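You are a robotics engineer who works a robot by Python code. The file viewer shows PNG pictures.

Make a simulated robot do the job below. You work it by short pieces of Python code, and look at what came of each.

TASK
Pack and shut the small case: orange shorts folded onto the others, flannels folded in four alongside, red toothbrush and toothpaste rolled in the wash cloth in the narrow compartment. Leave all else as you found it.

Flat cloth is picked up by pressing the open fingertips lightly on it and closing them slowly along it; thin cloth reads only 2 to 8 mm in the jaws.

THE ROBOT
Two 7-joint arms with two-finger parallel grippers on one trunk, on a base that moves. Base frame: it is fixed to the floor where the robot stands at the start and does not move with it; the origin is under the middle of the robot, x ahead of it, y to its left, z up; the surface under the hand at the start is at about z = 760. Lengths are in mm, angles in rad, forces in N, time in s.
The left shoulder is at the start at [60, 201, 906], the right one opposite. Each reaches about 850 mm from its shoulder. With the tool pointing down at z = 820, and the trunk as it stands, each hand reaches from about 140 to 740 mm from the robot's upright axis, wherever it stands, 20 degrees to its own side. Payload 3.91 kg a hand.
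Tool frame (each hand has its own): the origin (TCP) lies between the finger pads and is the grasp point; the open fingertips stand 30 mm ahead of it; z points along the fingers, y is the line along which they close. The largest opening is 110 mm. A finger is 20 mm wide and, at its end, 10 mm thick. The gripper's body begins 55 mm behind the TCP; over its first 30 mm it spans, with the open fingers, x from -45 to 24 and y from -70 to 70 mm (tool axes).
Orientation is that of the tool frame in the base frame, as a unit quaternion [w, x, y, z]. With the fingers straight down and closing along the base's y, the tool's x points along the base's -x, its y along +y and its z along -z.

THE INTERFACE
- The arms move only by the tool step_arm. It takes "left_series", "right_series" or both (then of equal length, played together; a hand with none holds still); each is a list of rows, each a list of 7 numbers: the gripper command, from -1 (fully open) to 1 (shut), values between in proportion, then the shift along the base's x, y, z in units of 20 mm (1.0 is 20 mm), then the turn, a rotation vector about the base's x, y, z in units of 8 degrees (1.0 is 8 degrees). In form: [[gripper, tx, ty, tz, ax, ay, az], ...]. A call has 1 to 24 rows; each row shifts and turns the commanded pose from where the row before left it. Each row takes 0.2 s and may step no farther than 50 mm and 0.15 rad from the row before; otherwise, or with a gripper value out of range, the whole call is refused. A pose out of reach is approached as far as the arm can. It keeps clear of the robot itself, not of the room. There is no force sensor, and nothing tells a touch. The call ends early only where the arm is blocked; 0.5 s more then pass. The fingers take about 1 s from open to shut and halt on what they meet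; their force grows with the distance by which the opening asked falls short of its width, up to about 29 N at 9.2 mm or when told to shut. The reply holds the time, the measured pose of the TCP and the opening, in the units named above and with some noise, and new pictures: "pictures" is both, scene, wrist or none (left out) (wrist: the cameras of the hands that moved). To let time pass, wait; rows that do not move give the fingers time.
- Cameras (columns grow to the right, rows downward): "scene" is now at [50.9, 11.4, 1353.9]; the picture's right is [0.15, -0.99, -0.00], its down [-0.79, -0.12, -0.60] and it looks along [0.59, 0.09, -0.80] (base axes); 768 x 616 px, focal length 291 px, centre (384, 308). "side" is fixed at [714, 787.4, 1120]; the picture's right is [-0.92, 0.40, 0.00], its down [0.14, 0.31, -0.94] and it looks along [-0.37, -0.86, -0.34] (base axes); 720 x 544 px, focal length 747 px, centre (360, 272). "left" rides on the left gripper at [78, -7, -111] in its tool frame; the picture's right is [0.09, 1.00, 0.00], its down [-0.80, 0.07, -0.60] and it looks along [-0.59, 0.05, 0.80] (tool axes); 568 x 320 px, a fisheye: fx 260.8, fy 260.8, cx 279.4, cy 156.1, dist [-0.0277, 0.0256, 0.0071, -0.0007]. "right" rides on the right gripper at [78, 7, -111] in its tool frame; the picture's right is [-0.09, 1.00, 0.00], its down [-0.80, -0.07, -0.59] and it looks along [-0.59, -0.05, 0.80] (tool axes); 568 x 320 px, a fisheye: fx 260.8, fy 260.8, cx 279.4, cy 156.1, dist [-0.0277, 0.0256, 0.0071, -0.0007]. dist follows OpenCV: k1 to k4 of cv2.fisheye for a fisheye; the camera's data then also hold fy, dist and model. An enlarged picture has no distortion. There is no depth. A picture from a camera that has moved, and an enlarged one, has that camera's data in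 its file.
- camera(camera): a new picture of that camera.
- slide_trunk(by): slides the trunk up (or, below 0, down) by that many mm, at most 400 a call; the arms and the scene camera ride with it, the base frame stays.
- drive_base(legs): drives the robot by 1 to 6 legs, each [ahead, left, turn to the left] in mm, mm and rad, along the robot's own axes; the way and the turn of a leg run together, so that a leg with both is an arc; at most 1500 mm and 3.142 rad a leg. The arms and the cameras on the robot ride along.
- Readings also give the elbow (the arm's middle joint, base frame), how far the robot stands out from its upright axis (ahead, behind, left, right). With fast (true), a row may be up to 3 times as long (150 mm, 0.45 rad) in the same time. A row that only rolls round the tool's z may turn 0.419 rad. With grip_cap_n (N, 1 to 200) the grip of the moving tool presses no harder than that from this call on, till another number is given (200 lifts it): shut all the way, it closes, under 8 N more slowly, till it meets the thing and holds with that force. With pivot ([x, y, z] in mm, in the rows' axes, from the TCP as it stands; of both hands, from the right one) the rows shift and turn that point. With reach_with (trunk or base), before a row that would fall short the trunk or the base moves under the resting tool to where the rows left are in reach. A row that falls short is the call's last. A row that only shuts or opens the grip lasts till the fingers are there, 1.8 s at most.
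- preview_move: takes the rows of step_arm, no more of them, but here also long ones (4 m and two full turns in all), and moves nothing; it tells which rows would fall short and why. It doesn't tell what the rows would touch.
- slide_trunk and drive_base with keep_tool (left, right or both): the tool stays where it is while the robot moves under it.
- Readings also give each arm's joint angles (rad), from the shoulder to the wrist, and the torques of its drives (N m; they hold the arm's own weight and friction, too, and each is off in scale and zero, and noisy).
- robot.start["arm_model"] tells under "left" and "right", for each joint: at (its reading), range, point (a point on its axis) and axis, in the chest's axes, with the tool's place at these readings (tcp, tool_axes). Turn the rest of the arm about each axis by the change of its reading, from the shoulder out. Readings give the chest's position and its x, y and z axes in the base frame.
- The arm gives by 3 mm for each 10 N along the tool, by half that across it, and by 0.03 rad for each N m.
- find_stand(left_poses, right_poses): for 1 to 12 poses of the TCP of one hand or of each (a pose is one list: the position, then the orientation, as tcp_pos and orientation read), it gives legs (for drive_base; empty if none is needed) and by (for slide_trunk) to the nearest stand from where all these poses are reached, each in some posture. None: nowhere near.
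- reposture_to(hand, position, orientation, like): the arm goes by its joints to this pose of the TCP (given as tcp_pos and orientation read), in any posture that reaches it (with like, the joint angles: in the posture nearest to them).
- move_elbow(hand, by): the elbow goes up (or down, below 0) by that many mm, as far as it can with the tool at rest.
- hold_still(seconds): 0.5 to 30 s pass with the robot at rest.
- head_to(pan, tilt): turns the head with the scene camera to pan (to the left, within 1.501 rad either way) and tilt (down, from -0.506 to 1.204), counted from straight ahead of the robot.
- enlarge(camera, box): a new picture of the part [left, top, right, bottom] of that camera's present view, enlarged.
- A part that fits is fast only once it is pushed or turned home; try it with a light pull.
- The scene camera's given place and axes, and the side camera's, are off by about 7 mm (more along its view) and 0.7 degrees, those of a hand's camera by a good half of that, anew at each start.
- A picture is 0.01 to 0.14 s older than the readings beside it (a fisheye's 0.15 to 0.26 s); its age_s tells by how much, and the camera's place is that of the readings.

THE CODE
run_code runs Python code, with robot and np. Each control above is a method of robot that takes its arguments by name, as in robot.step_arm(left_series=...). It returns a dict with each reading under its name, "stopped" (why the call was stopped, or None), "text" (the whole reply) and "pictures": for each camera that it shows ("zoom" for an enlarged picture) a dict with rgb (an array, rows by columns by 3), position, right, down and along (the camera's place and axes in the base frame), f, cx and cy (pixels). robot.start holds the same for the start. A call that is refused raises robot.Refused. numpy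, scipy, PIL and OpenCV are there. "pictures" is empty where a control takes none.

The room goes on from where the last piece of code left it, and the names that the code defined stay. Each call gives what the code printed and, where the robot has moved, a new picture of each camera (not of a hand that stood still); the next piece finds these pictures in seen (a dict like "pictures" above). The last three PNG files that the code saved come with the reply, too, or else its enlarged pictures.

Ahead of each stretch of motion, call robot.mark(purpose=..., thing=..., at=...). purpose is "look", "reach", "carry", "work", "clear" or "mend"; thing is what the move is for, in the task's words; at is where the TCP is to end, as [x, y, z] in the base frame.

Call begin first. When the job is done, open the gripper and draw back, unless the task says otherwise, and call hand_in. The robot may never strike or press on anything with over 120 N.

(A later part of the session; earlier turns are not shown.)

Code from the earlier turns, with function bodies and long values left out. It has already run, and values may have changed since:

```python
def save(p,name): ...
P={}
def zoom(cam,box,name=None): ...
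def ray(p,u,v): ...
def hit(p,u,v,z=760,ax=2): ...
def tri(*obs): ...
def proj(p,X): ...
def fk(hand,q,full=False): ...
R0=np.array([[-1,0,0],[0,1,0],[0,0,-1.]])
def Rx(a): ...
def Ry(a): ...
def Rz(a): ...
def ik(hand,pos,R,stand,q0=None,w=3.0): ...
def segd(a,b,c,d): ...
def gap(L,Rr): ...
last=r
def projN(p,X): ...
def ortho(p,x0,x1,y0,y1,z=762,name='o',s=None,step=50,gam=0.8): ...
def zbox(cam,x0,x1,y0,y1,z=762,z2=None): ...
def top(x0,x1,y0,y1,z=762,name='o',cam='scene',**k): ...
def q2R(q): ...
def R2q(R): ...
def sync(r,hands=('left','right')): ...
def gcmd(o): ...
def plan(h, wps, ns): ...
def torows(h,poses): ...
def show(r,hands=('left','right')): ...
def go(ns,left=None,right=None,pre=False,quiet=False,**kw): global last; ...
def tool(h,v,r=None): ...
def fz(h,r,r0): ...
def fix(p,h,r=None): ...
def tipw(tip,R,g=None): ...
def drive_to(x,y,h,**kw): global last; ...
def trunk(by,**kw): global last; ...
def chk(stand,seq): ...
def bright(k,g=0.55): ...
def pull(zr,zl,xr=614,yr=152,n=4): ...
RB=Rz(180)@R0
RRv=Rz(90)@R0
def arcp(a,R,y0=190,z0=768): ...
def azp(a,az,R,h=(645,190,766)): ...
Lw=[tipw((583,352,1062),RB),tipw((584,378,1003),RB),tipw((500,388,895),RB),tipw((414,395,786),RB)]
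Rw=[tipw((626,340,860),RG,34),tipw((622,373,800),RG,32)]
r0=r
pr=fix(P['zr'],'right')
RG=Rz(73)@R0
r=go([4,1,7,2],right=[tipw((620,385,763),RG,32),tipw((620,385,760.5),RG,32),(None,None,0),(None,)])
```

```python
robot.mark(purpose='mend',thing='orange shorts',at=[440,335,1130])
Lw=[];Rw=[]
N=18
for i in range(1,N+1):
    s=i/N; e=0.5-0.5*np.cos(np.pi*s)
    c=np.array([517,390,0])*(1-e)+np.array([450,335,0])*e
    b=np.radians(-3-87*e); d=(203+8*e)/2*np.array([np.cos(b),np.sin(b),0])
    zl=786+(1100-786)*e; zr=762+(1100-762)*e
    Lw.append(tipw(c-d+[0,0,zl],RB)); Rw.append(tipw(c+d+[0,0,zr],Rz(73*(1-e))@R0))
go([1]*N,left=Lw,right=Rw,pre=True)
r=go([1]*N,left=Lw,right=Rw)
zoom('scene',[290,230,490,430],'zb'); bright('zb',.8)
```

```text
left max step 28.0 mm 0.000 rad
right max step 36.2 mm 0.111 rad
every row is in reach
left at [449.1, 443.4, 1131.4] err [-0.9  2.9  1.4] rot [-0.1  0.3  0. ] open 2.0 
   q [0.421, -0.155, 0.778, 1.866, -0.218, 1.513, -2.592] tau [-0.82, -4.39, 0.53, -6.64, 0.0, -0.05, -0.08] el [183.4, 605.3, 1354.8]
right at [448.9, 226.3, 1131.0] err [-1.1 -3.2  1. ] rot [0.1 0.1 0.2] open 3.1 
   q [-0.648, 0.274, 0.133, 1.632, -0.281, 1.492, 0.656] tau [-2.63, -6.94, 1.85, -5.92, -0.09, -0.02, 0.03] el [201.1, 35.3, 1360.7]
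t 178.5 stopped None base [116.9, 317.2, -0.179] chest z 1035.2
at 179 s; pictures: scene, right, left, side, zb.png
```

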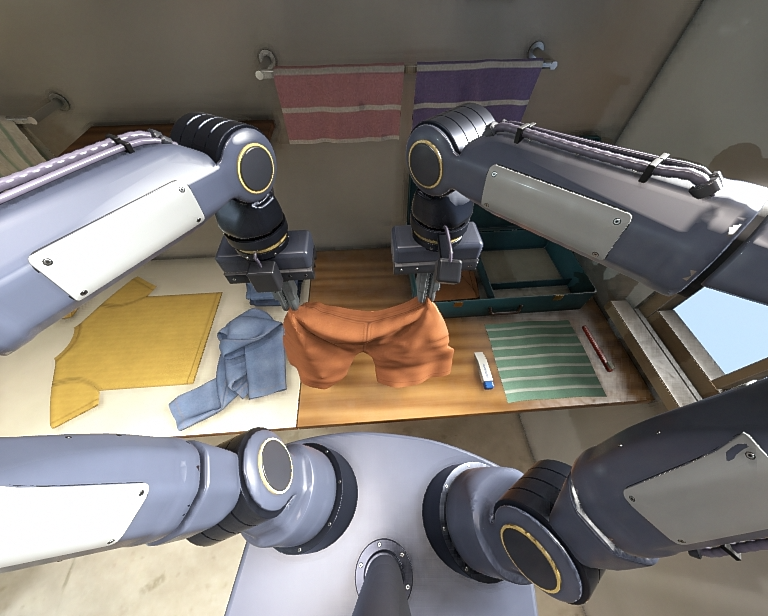

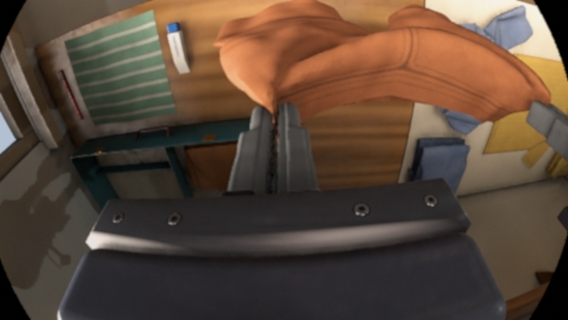

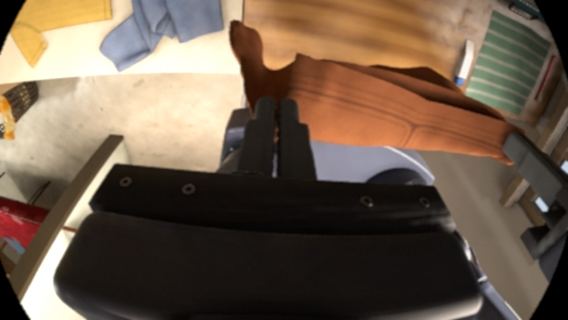

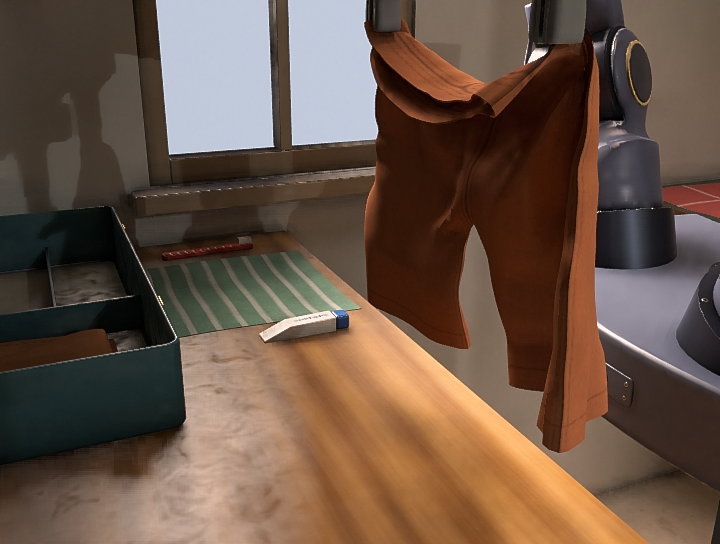

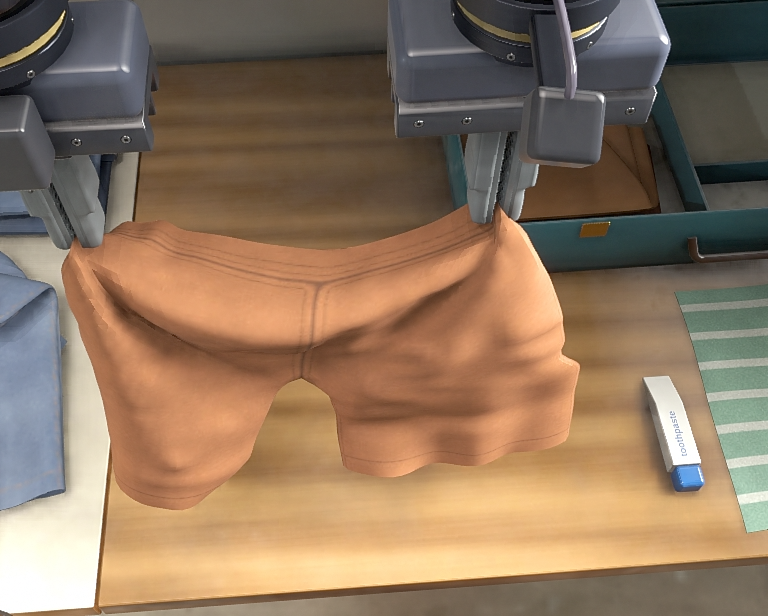

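```python
r0=last
r=go([5],left=[tipw((440,452,1080),Ry(-15)@RB)],right=[tipw((440,222,1080),Ry(-15)@R0)])
print(fz('left',r,r0),fz('right',r,r0))
zoom('scene',[290,230,490,430],'zb'); bright('zb',.8)
```

```text
left at [430.8, 454.4, 1110.1] err [-1.4  2.4  1.1] rot [0.1 0.3 0. ] open 2.0 
   q [0.389, -0.426, 0.682, 2.101, -0.188, 1.232, -2.691] tau [0.72, -0.47, -0.4, -6.92, -0.35, -0.3, -0.05] el [95.2, 581.4, 1344.7]
right at [430.9, 219.7, 1109.8] err [-1.3 -2.3  0.8] rot [0.1 0.2 0. ] open 3.1 
   q [-0.698, 0.105, 0.15, 1.906, -0.433, 1.218, 0.796] tau [-1.07, -4.44, 1.32, -6.72, -0.33, 0.03, -0.08] el [152.8, 12.9, 1359.2]
t 183.9 stopped None base [116.9, 317.2, -0.179] chest z 1035.4
[12.3  1.1 -9.7] [ 6.9  2.7 -5.1]
at 184 s; pictures: scene, right, left, side, zb.png
```

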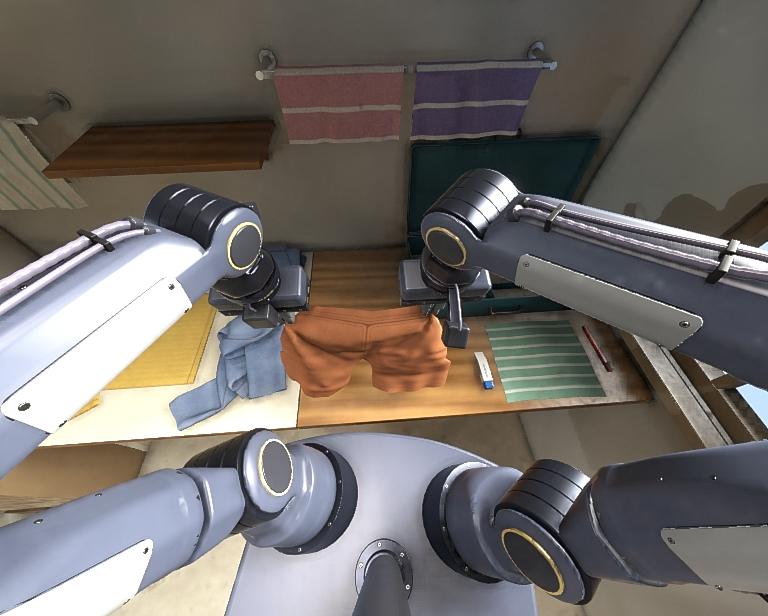

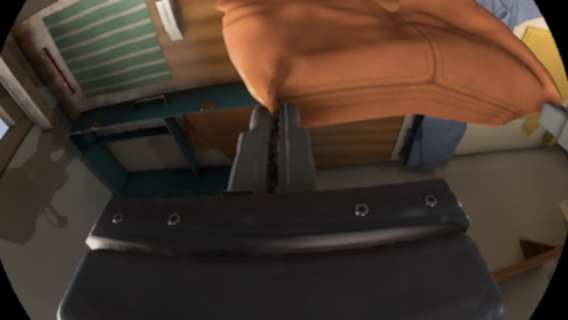

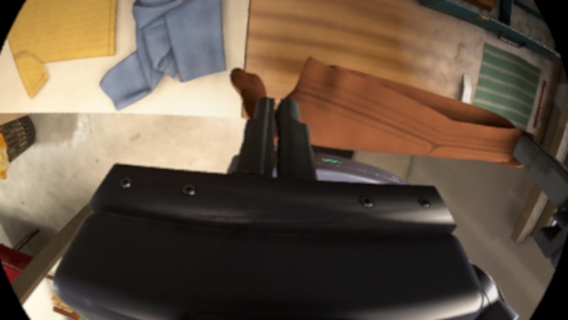

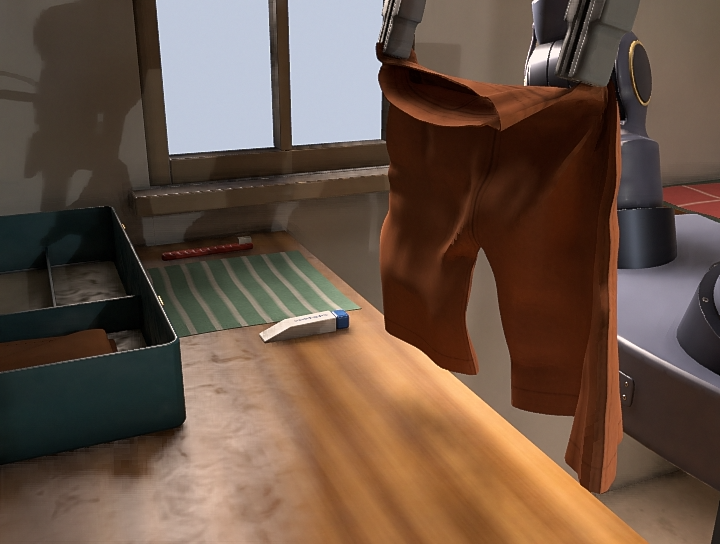

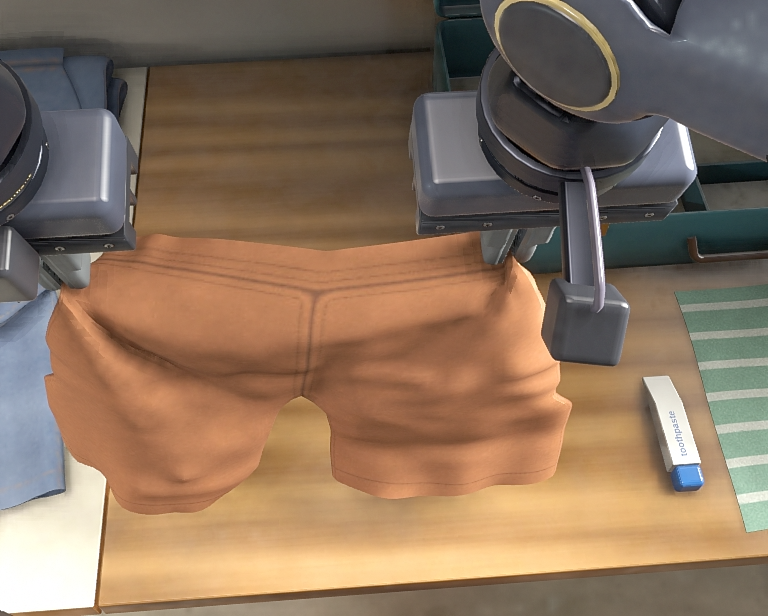

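```python
pts=[(408,1062,-5),(420,1030,0),(520,925,0),(620,820,0),(672,774,0)]
Lw=[tipw((x,456,z),Ry(t)@RB) for x,z,t in pts]; Rw=[tipw((x,226,z),Ry(t)@R0) for x,z,t in pts]
go([4,2,4,4,4],left=Lw,right=Rw,pre=True)
r=go([4,2,4,4,4],left=Lw,right=Rw)
top(330,730,100,580,765,'o1',s=2)
```

```text
left max step 40.9 mm 0.044 rad
right max step 40.9 mm 0.044 rad
every row is in reach
left at [670.9, 458.2, 807.1] err [-1.1  2.2  3.1] rot [-0.1  0.2 -0.1] open 2.0 
   q [0.391, 0.895, 0.452, 1.574, -0.922, 0.932, -2.416] tau [-4.12, -16.09, 3.31, -3.53, -0.17, 0.15, -0.09] el [480.3, 627.0, 1202.4]
right at [671.3, 224.4, 804.1] err [-0.7 -1.6  0.1] rot [0.1 0.  0.1] open 3.1 
   q [-0.354, 1.18, 0.005, 1.187, -0.414, 0.941, 0.45] tau [-5.08, -17.76, 1.6, -4.53, -0.23, 0.16, -0.01] el [442.1, 111.5, 1194.9]
t 189.7 stopped None base [116.9, 317.2, -0.179] chest z 1036.0
o1 px->mm: x=730-row/2.000, y=580-col/2.000
at 190 s; pictures: scene, right, left, side, o1.png
```

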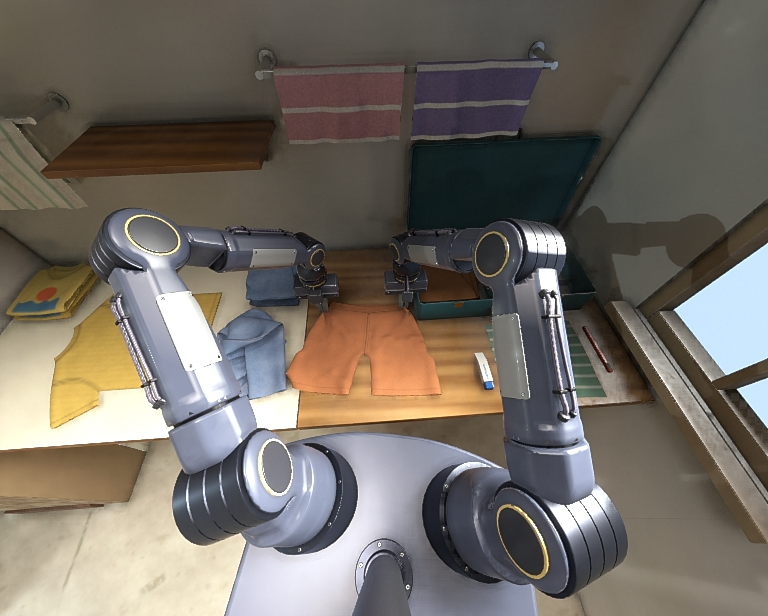

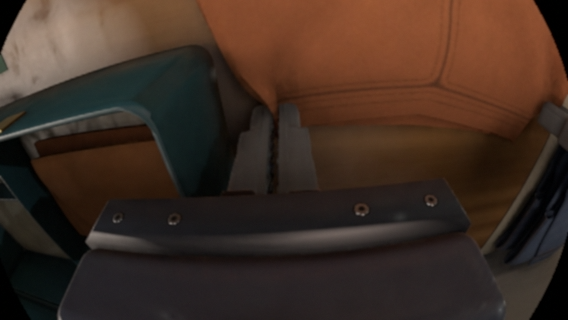

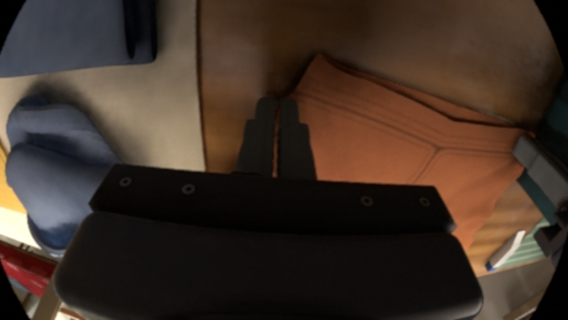

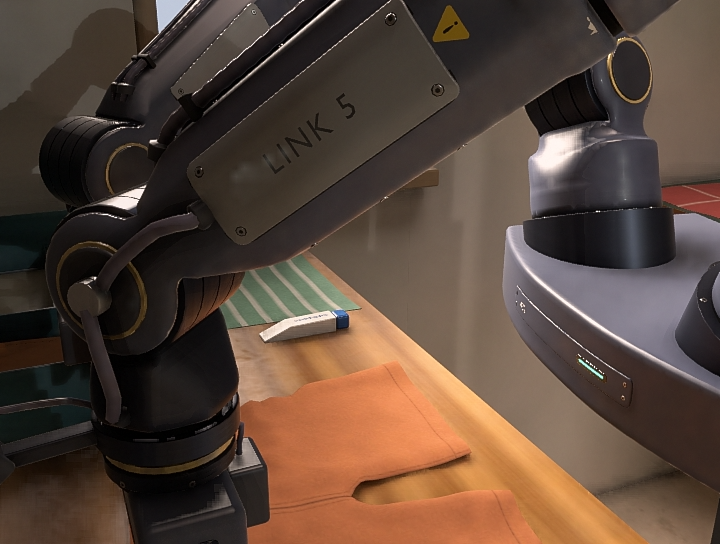

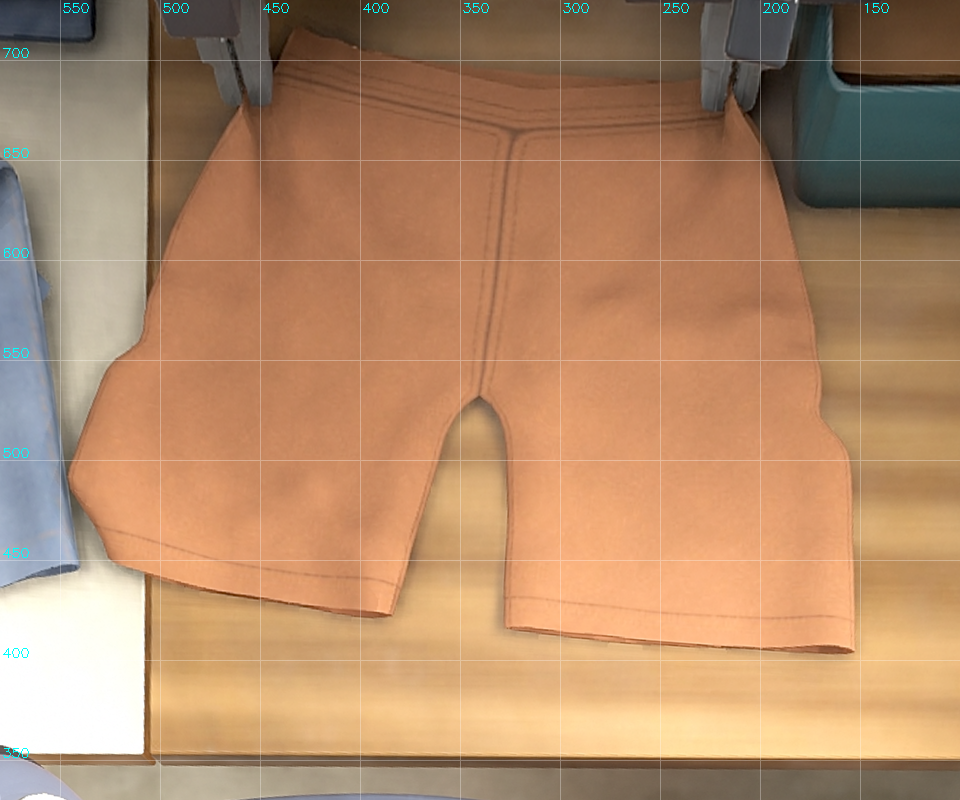

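```python
RG=Rz(-22)@R0
Rw=[tipw((671,226,776),R0,22),tipw((655,235,830),R0,30),tipw((520,330,860),Rz(-12)@R0,32),tipw((505,480,840),RG,32),tipw((515,522,790),RG,32)]
go([3,3,5,5,3],right=Rw,pre=True)
for st in [(117,317,-10,130),(110,400,-20,130),(110,440,-25,130),(130,420,-15,130)]:
    print(st); chk(st,[('start',(671,458,776),RB,(515,522,762),RG),('mid',(660,400,880),RB,(500,440,920),Rx(10)@RG),('end',(640,245,776),RB,(472,215,778),Rx(35)@R0)])
```

```text
right max step 42.9 mm 0.042 rad
every row is in reach
(117, 317, -10, 130)
   start 0 0 gap 19 [ 0.   0.9 -0.1  1.6 -0.5  0.7 -2.7] [-0.9  1.4  0.   1.1 -0.3  1.   1.4]
   mid 0 0 gap -22 [-0.1  0.7 -0.   1.5 -0.4  1.  -2.6] [-0.9  0.9  0.   1.5 -0.1  0.9  1.2]
   end 0 0 gap 60 [-0.3  1.1  0.   1.4 -0.5  0.9 -2.3] [-0.1  0.8 -0.1  2.1  0.8  0.5 -0.8]
(110, 400, -20, 130)
   start 0 0 gap 23 [ 0.1  0.8 -0.1  1.6 -0.5  0.7 -2.5] [-0.9  1.4  0.1  1.2 -0.3  0.9  1.2]
   mid 0 0 gap -6 [-0.1  0.7 -0.   1.6 -0.4  1.  -2.5] [-0.8  0.9  0.   1.5 -0.1  0.9  1. ]
   end 0 0 gap 60 [-0.3  1.1  0.   1.3 -0.5  0.9 -2.2] [-0.1  0.9 -0.1  1.8  0.5  0.7 -0.7]
(110, 440, -25, 130)
   start 0 0 gap 26 [ 0.1  0.8 -0.1  1.6 -0.5  0.7 -2.5] [-0.9  1.3  0.1  1.3 -0.3  0.9  1.2]
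   mid 0 0 gap 0 [-0.1  0.7 -0.   1.6 -0.4  1.  -2.4] [-0.8  0.8  0.1  1.5 -0.1  0.9  0.9]
   end 0 0 gap 60 [-0.3  1.1  0.   1.3 -0.4  0.9 -2.1] [-0.1  0.9 -0.1  1.7  0.4  0.8 -0.7]
(130, 420, -15, 130)
   start 0 0 gap 23 [-0.1  0.9 -0.   1.6 -0.5  0.7 -2.5] [-0.9  1.3  0.1  1.4 -0.4  0.8  1.3]
   mid 0 0 gap -1 [-0.2  0.8  0.   1.5 -0.4  1.  -2.4] [-0.7  0.7  0.   1.7 -0.2  0.9  1. ]
   end 0 0 gap 60 [-0.4  1.2  0.   1.2 -0.5  0.9 -2.2] [ 0.1  0.8 -0.1  2.   0.5  0.7 -0.8]
at 190 s; pictures: scene, side
```

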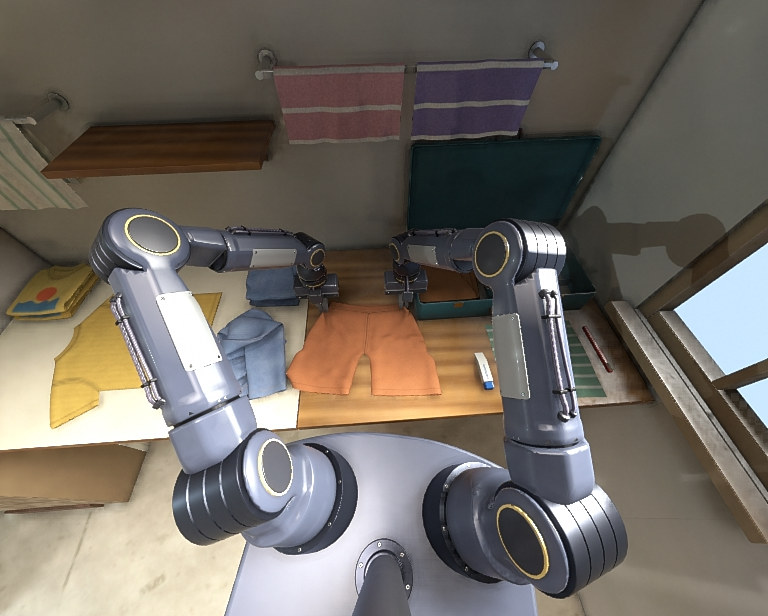

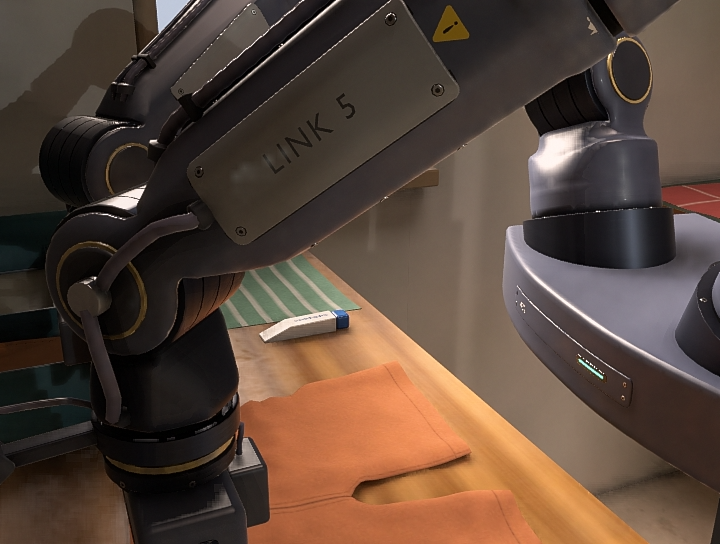

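```python
def foldpath(A,B,pl,pr,N=22,shift=40,tiltR=35,yawR=(-22,8),zl=776,zr=780):
    A=np.array(A,float);B=np.array(B,float);u=(B-A)/np.linalg.norm(B-A);n=np.array([-u[1],u[0]])
    out=[[],[]]
    for i in range(1,N+1):
        s=i/N; t=s*0.6+0.4*(0.5-0.5*np.cos(np.pi*s)); th=np.pi*t
        sh=shift*np.clip((t-0.05)/0.22,0,1); sh=shift*(0.5-0.5*np.cos(np.pi*sh/shift)) if shift else 0
        for k,(p,z1) in enumerate(((pl,zl),(pr,zr))):
            q=np.array(p[:2],float)-A; al=q@u; d=q@n
            dd=d*(1-t)+(d-8)*t; hh=d*(1-0.17*np.clip((t-0.2)/0.25,0,1))
            xy=A+u*al+n*(dd*np.cos(th)+sh); z=p[2]*(1-t)+z1*t+hh*np.sin(th)-8*np.sin(th)
            e=np.clip((t-.25)/.65,0,1)
            R=RB if k==0 else Rx(tiltR*e)@Rz(yawR[0]+(yawR[1]-yawR[0])*t)@R0
            out[k].append(tipw((xy[0],xy[1],z),R))
    return out
FL,FR=foldpath((531,342),(665,325),(671,456,774),(515,522,762))
for a,b in list(zip(FL,FR))[::3]: print(a[0],b[0])
hold=[(None,)]*len(Rw)
go([3,3,5,5,3]+[1]*22,left=hold+FL,right=Rw+FR,pre=True)
```

```text
[670.9 455.2 815.3] [514.9 521.  808. ]
[671.1 457.  856.8] [514.6 518.6 866.7]
[669.8 446.4 894.1] [511.6 494.7 920.2]
[662.4 388.  904.3] [501.6 411.  936.6]
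[654.2 323.4 899.7] [490.4 318.4 931.5]
[647.9 274.  872.6] [481.8 246.6 894.8]
[644.8 249.5 836.8] [477.5 209.5 845.5]
[644.1 244.3 806. ] [476.6 202.1 804.6]
left max step 22.2 mm 0.000 rad
right max step 42.9 mm 0.060 rad
every row is in reach
at 190 s; pictures: scene, side
```

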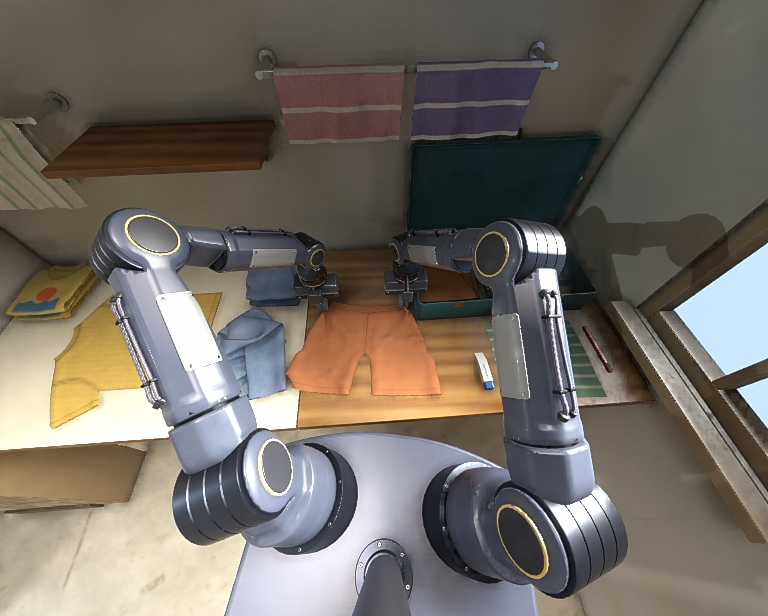

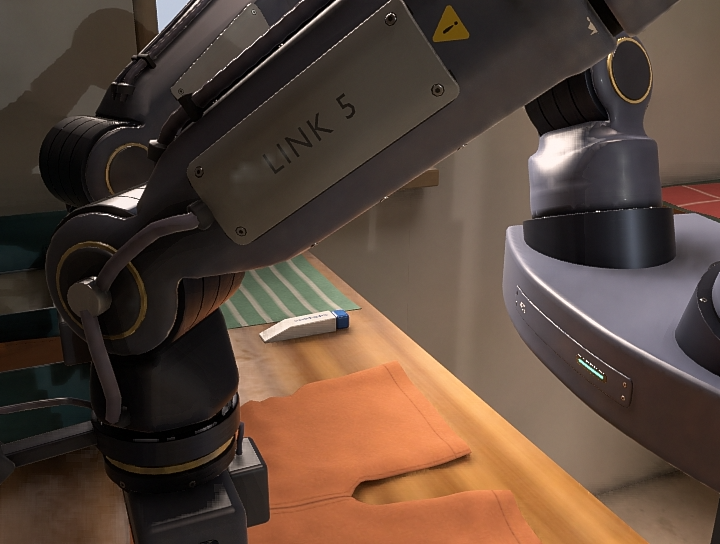

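```python
robot.mark(purpose='reach',thing='orange shorts',at=[515,522,791])
Rw=[tipw((671,232,777),R0,20),tipw((660,238,830),R0,26),tipw((520,330,860),Rz(-12)@R0,32),tipw((505,480,840),RG,32),tipw((515,520,796),RG,32)]
r=go([3,3,5,5,3],right=Rw); r0=r
zoom('right',[170,0,410,190],'zr'); bright('zr',.8)
pr=fix(P['zr'],'right'); ortho(pr,430,560,470,580,766,'o1',s=5,step=10)
```

```text
right at [515.2, 519.0, 825.2] err [ 0.2 -1.  -0.8] rot [-0.1 -0.1 -0. ] open 32.4 
   q [-0.988, 1.346, -0.005, 1.108, -0.227, 0.993, 1.344] tau [-3.22, -18.43, 0.95, -5.05, -0.01, -0.04, -0.09] el [360.7, 306.4, 1202.5]
t 194.0 stopped None base [116.9, 317.2, -0.179] chest z 1036.6
o1 px->mm: x=560-row/5.000, y=580-col/5.000
at 194 s; pictures: scene, right, side, zr.png, o1.png
```

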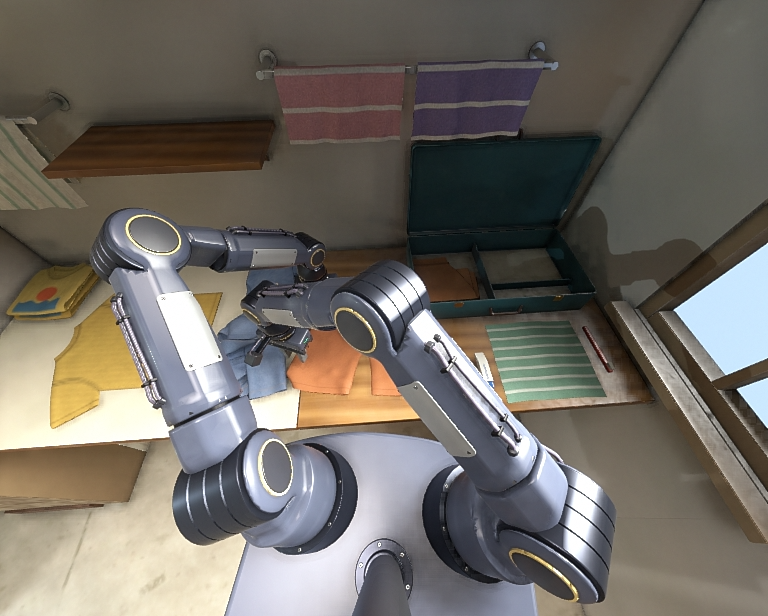

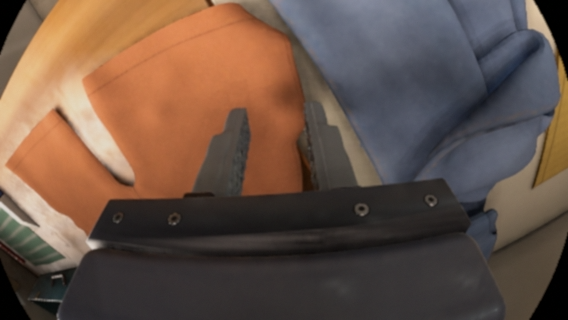

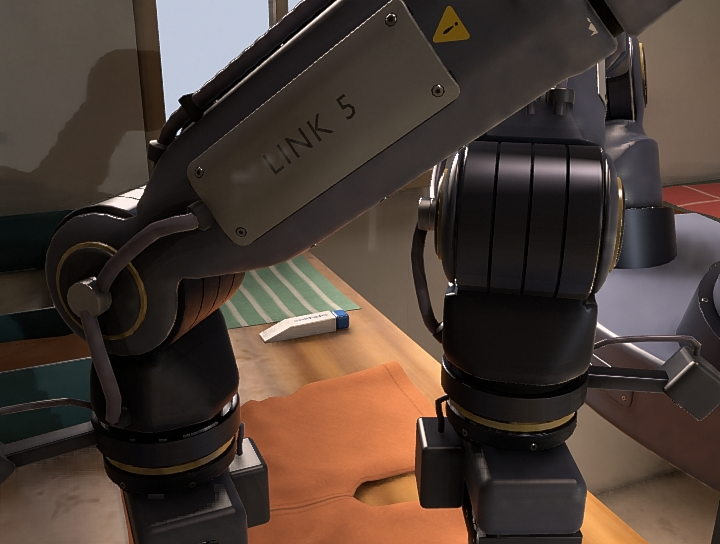

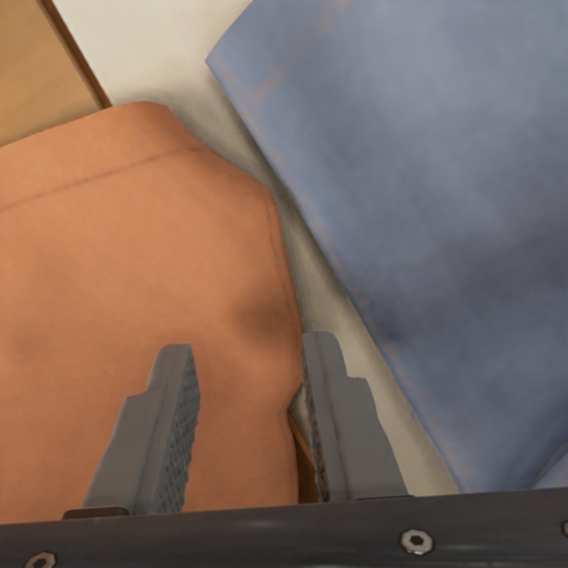

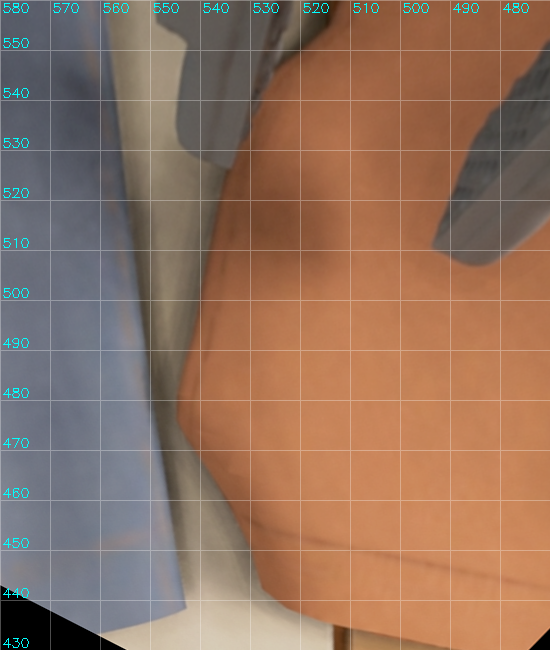

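```python
RG=Rz(-15)@R0
r=go([4,1,7,2],right=[tipw((513,524,763),RG,32),tipw((513,524,760.5),RG,32),(None,None,0),(None,)])
print(fz('right',r,r0))
zoom('right',[170,0,410,190],'zr'); bright('zr',.8)
```

```text
right at [512.9, 522.5, 792.5] err [-0.1 -1.5  2. ] rot [-0.2  0.1  0.1] open 6.4 
   q [-0.97, 1.414, 0.016, 1.089, -0.258, 0.948, 1.239] tau [-3.35, -16.12, 0.97, -3.64, 0.07, -0.08, -0.01] el [371.3, 313.1, 1180.1]
t 202.9 stopped None base [116.9, 317.2, -0.179] chest z 1036.6
[-1.1 -0.2 -3.8]
at 203 s; pictures: scene, right, side, zr.png
```

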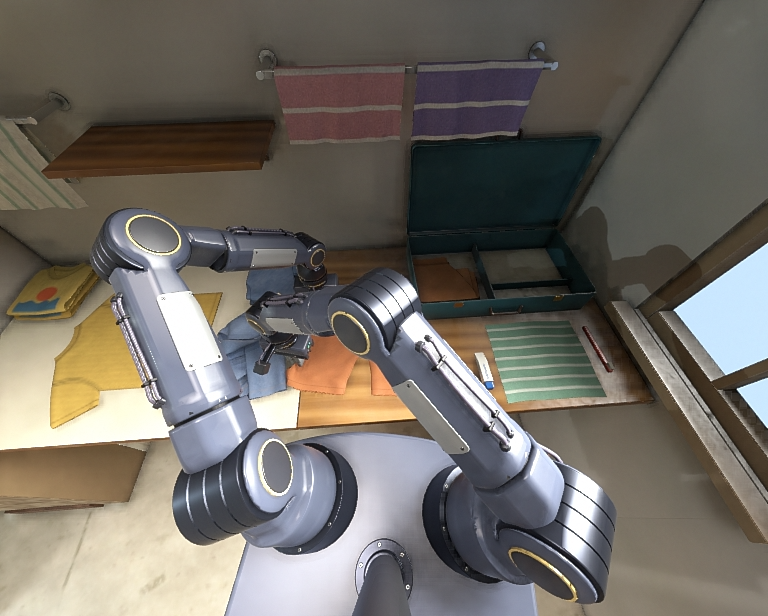

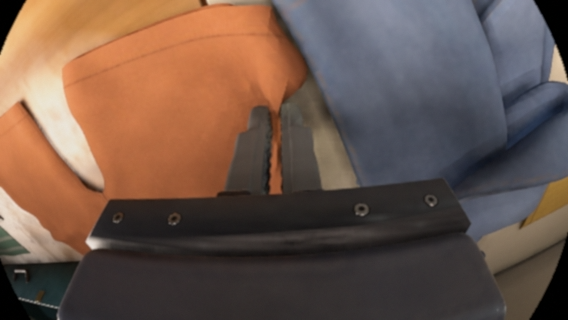

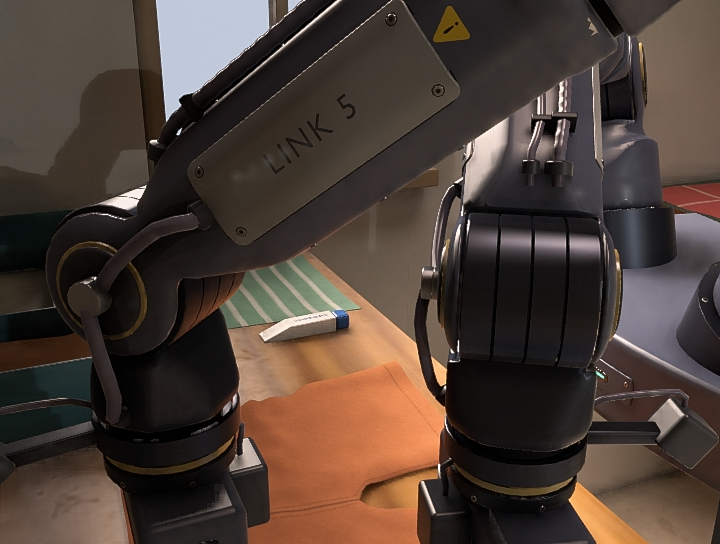

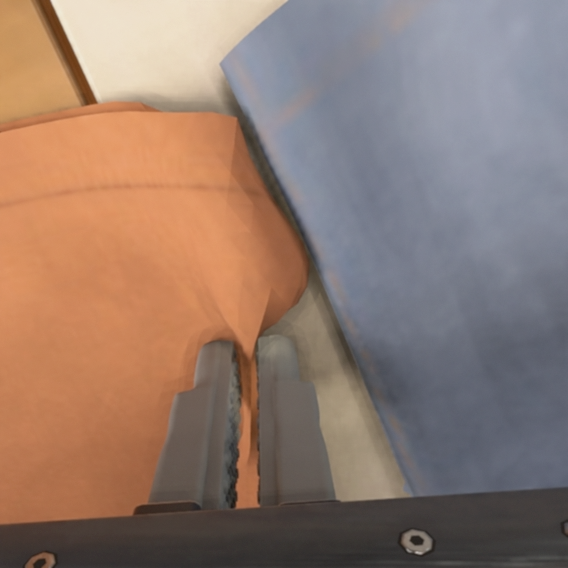

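```python
def foldpath(A,B,pl,pr,N=22,shift=40,tiltR=35,yawR=(-22,8),zl=776,zr=780):
    A=np.array(A,float);B=np.array(B,float);u=(B-A)/np.linalg.norm(B-A);n=np.array([-u[1],u[0]])
    out=[[],[]]
    for i in range(1,N+1):
        s=i/N; t=s*0.5+0.5*(0.5-0.5*np.cos(np.pi*s)); th=np.pi*t
        sh=shift*(0.5-0.5*np.cos(np.pi*np.clip((t-0.04)/0.17,0,1)))
        for k,(p,z1) in enumerate(((pl,zl),(pr,zr))):
            q=np.array(p[:2],float)-A; al=q@u; d=q@n
            dd=d*(1-t)+(d-8)*t; hh=d*0.84
            xy=A+u*al+n*(dd*np.cos(th)+sh); z=p[2]*(1-t)+z1*t+hh*np.sin(th)-8*np.sin(th)
            e=np.clip((t-.25)/.6,0,1)
            R=RB if k==0 else Rx(tiltR*e)@Rz(yawR[0]+(yawR[1]-yawR[0])*t)@R0
            out[k].append(tipw((xy[0],xy[1],z),R))
    return out
FL,FR=foldpath((531,349),(665,328),(671,456,774),(513,522,764),shift=36,yawR=(-15,-2),tiltR=42,zr=784)
robot.mark(purpose='work',thing='orange shorts',at=list(FR[-1][0]))
go([1]*22,left=FL,right=FR,pre=True)
r=go([1]*19,left=FL[:19],right=FR[:19])
top(370,730,130,450,768,'o1',s=2.4)
zoom('side',[100,300,560,544],'za'); bright('za',.7)
print(FL[-1][0],FR[-1][0])
```

```text
left max step 22.6 mm 0.000 rad
right max step 32.1 mm 0.072 rad
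every row is in reach
left at [638.6, 253.4, 835.4] err [-0.4  1.6  1.7] rot [ 0.1  0.2 -0.1] open 2.0 
   q [-0.04, 1.063, 0.483, 1.429, -0.894, 1.059, -2.051] tau [-5.55, -16.06, 4.06, -4.17, -0.01, -0.06, -0.07] el [512.6, 496.9, 1195.4]
right at [466.7, 217.6, 842.3] err [-1.9 -1.3  0.3] rot [-0.   0.3  0.1] open 4.7 
   q [0.398, 0.833, 0.536, 2.087, -0.035, 0.424, -0.058] tau [-4.36, -12.23, 4.1, -0.71, 0.46, 0.08, 0.02] el [339.2, -100.3, 1215.0]
t 207.9 stopped None base [116.9, 317.2, -0.179] chest z 1036.1
o1 px->mm: x=730-row/2.400, y=450-col/2.400
[638.4 247.8 806. ] [467.8 213.2 806.3]
at 208 s; pictures: scene, right, left, side, o1.png, za.png
```

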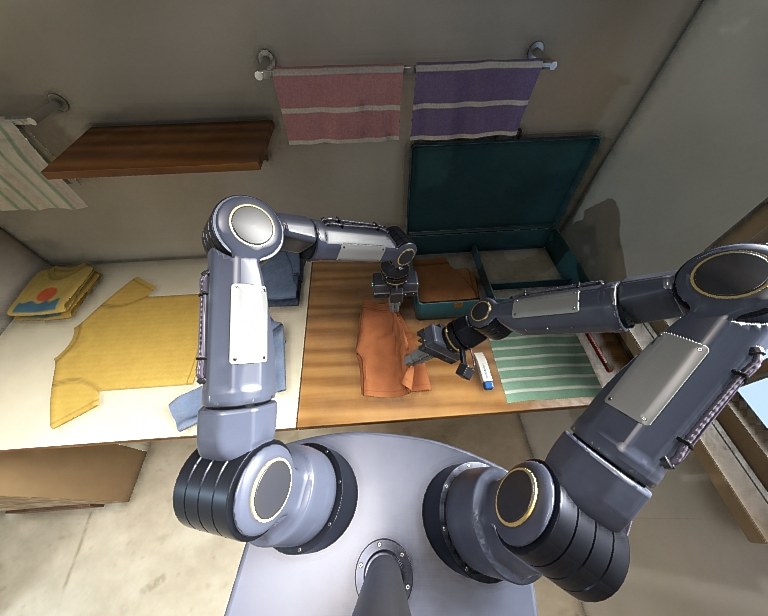

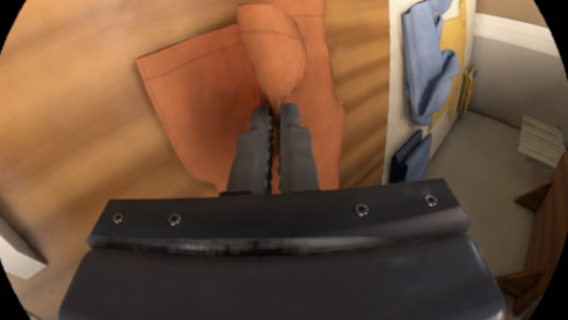

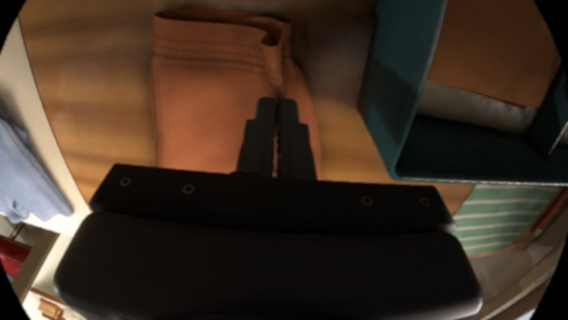

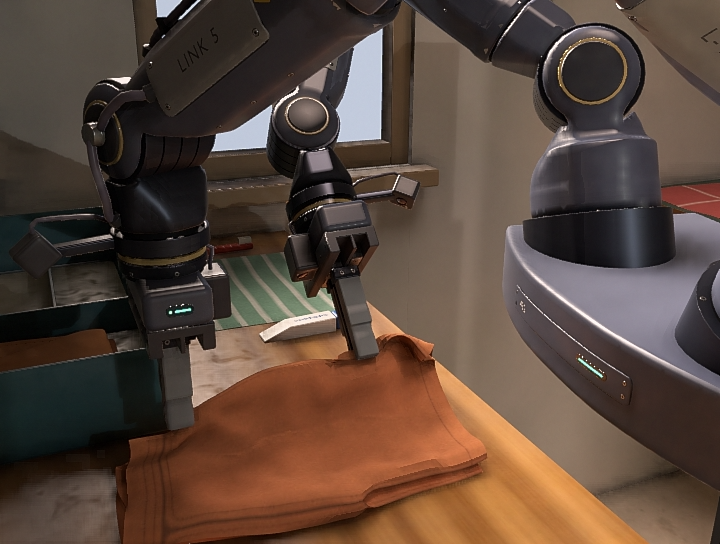

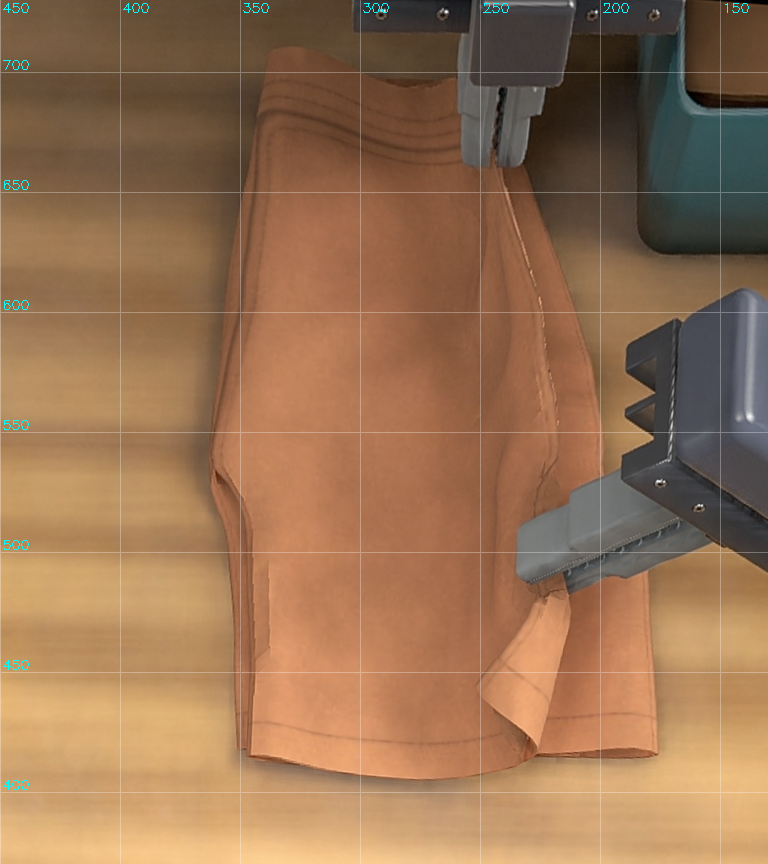

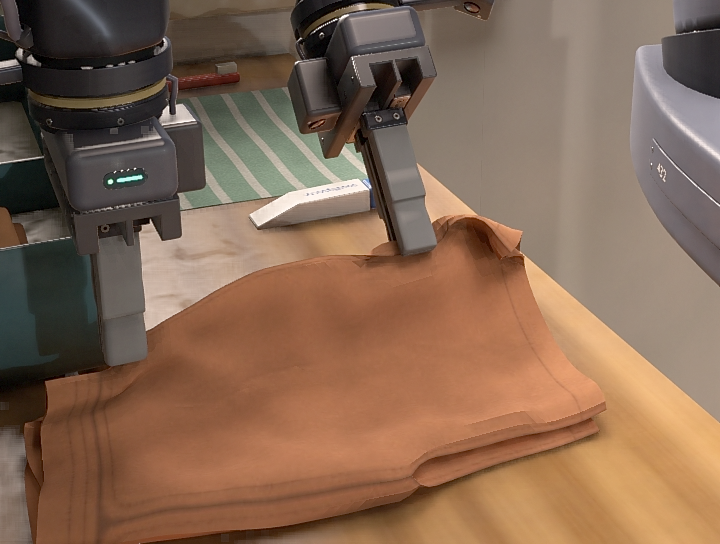

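```python
RT=Rz(18)@Rx(45)@R0
r=go([4,3,2],left=[tipw((642,245,778),RB),tipw((642,246,778),RB,20),tipw((642,243,783),RB,24)],right=[tipw((476,211,787),RT),tipw((477,206,790),RT,22),tipw((480,192,794),RT,26)])
top(370,730,130,450,768,'o1',s=2.4)
zoom('side',[100,300,560,544],'za'); bright('za',.7)
```

```text
left at [641.0, 245.7, 814.9] err [-1.   2.7  1.9] rot [ 0.1 -0.   0. ] open 24.4 
   q [-0.058, 1.117, 0.461, 1.398, -0.915, 1.033, -2.037] tau [-5.7, -16.52, 4.18, -3.68, -0.03, -0.08, -0.11] el [518.1, 487.2, 1182.9]
right at [485.1, 170.2, 814.5] err [-1.5 -1.6 -0.7] rot [0.2 0.  0. ] open 25.3 
   q [0.51, 0.991, 0.576, 1.815, -0.199, 0.831, -0.337] tau [-4.42, -14.15, 4.81, -0.85, 0.67, 0.36, -0.02] el [351.2, -126.0, 1160.7]
t 210.7 stopped None base [116.9, 317.2, -0.179] chest z 1035.8
o1 px->mm: x=730-row/2.400, y=450-col/2.400
at 211 s; pictures: scene, right, left, side, o1.png, za.png
```

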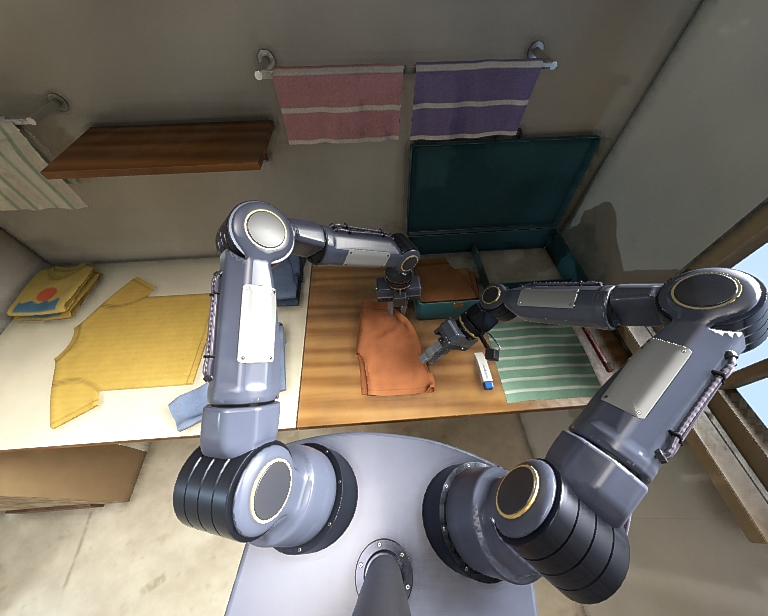

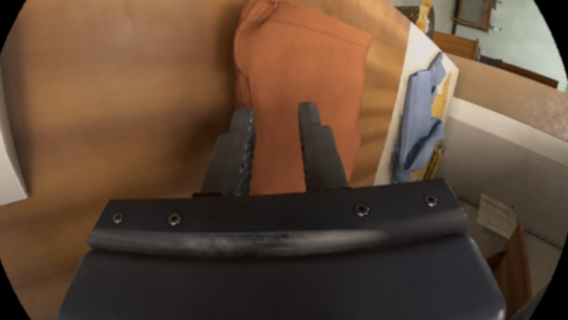

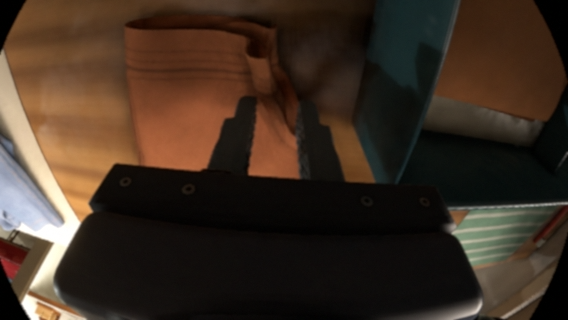

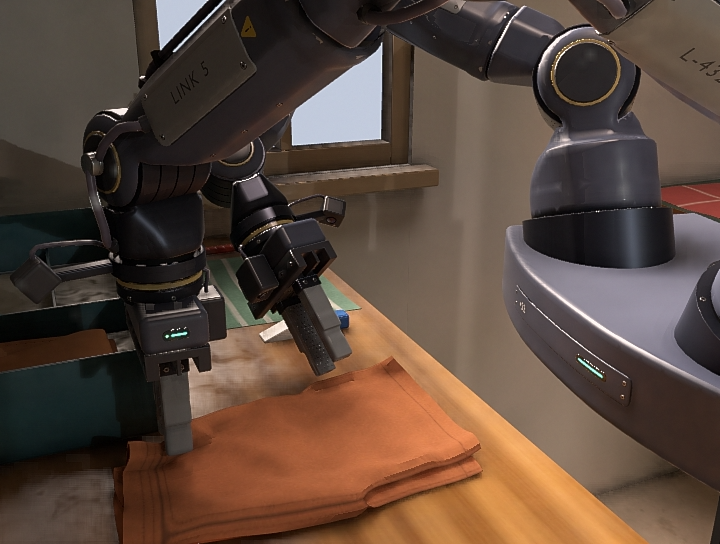

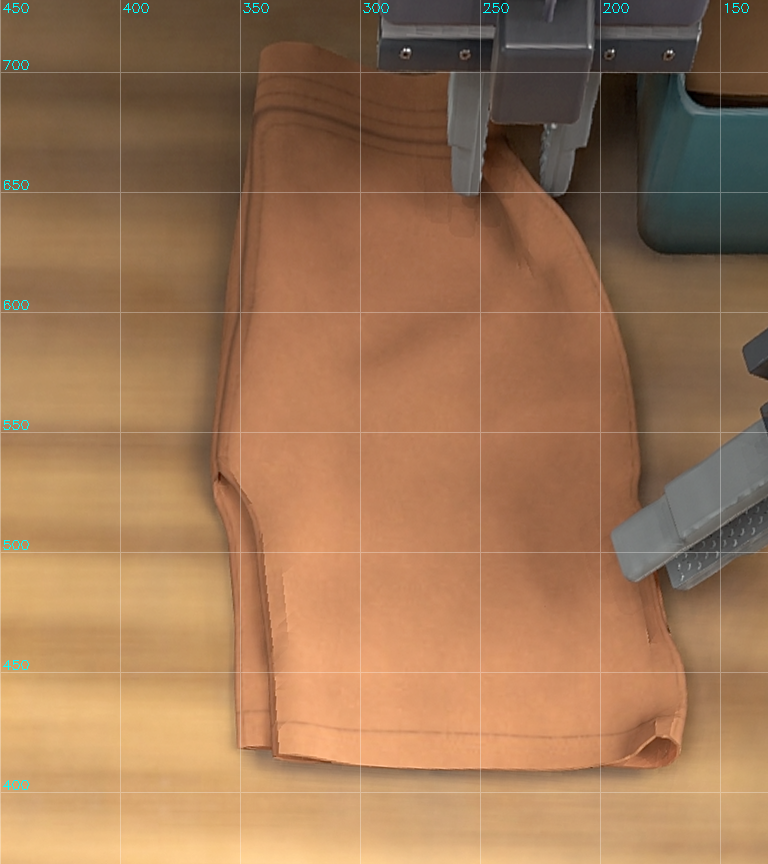

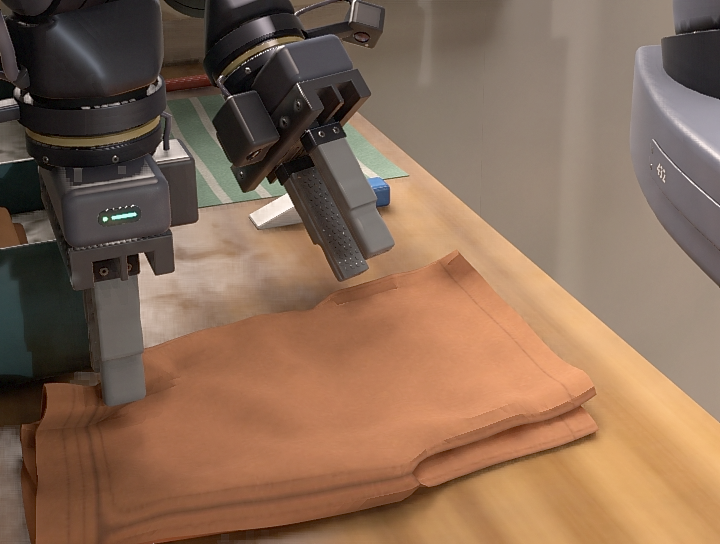

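```python
zoom('side',[0,290,140,380],'za'); bright('za',.5)
top(640,900,-70,200,792,'o3',s=3)
RL=Rz(-3)@Rx(-6)@Rz(-90)@R0; RR=Rz(-3)@Rx(6)@Rz(90)@R0
Lw=[tipw((636,262,830),Rz(12)@RB,34),tipw((585,345,830),Rz(-3)@Rx(-6)@Rz(-105)@R0,66),tipw((563,333,792),RL,70)]
Rw=[tipw((495,180,825),Rz(25)@Rx(35)@R0,36),tipw((535,205,825),Rz(75)@Rx(8)@R0,66),tipw((558,227,792),RR,70)]
go([3,9,4],left=Lw,right=Rw,pre=True)
```

```text
o3 px->mm: x=900-row/3.000, y=200-col/3.000
left max step 21.7 mm 0.117 rad
right max step 16.3 mm 0.109 rad
every row is in reach
at 211 s; pictures: scene, side, za.png, o3.png
```

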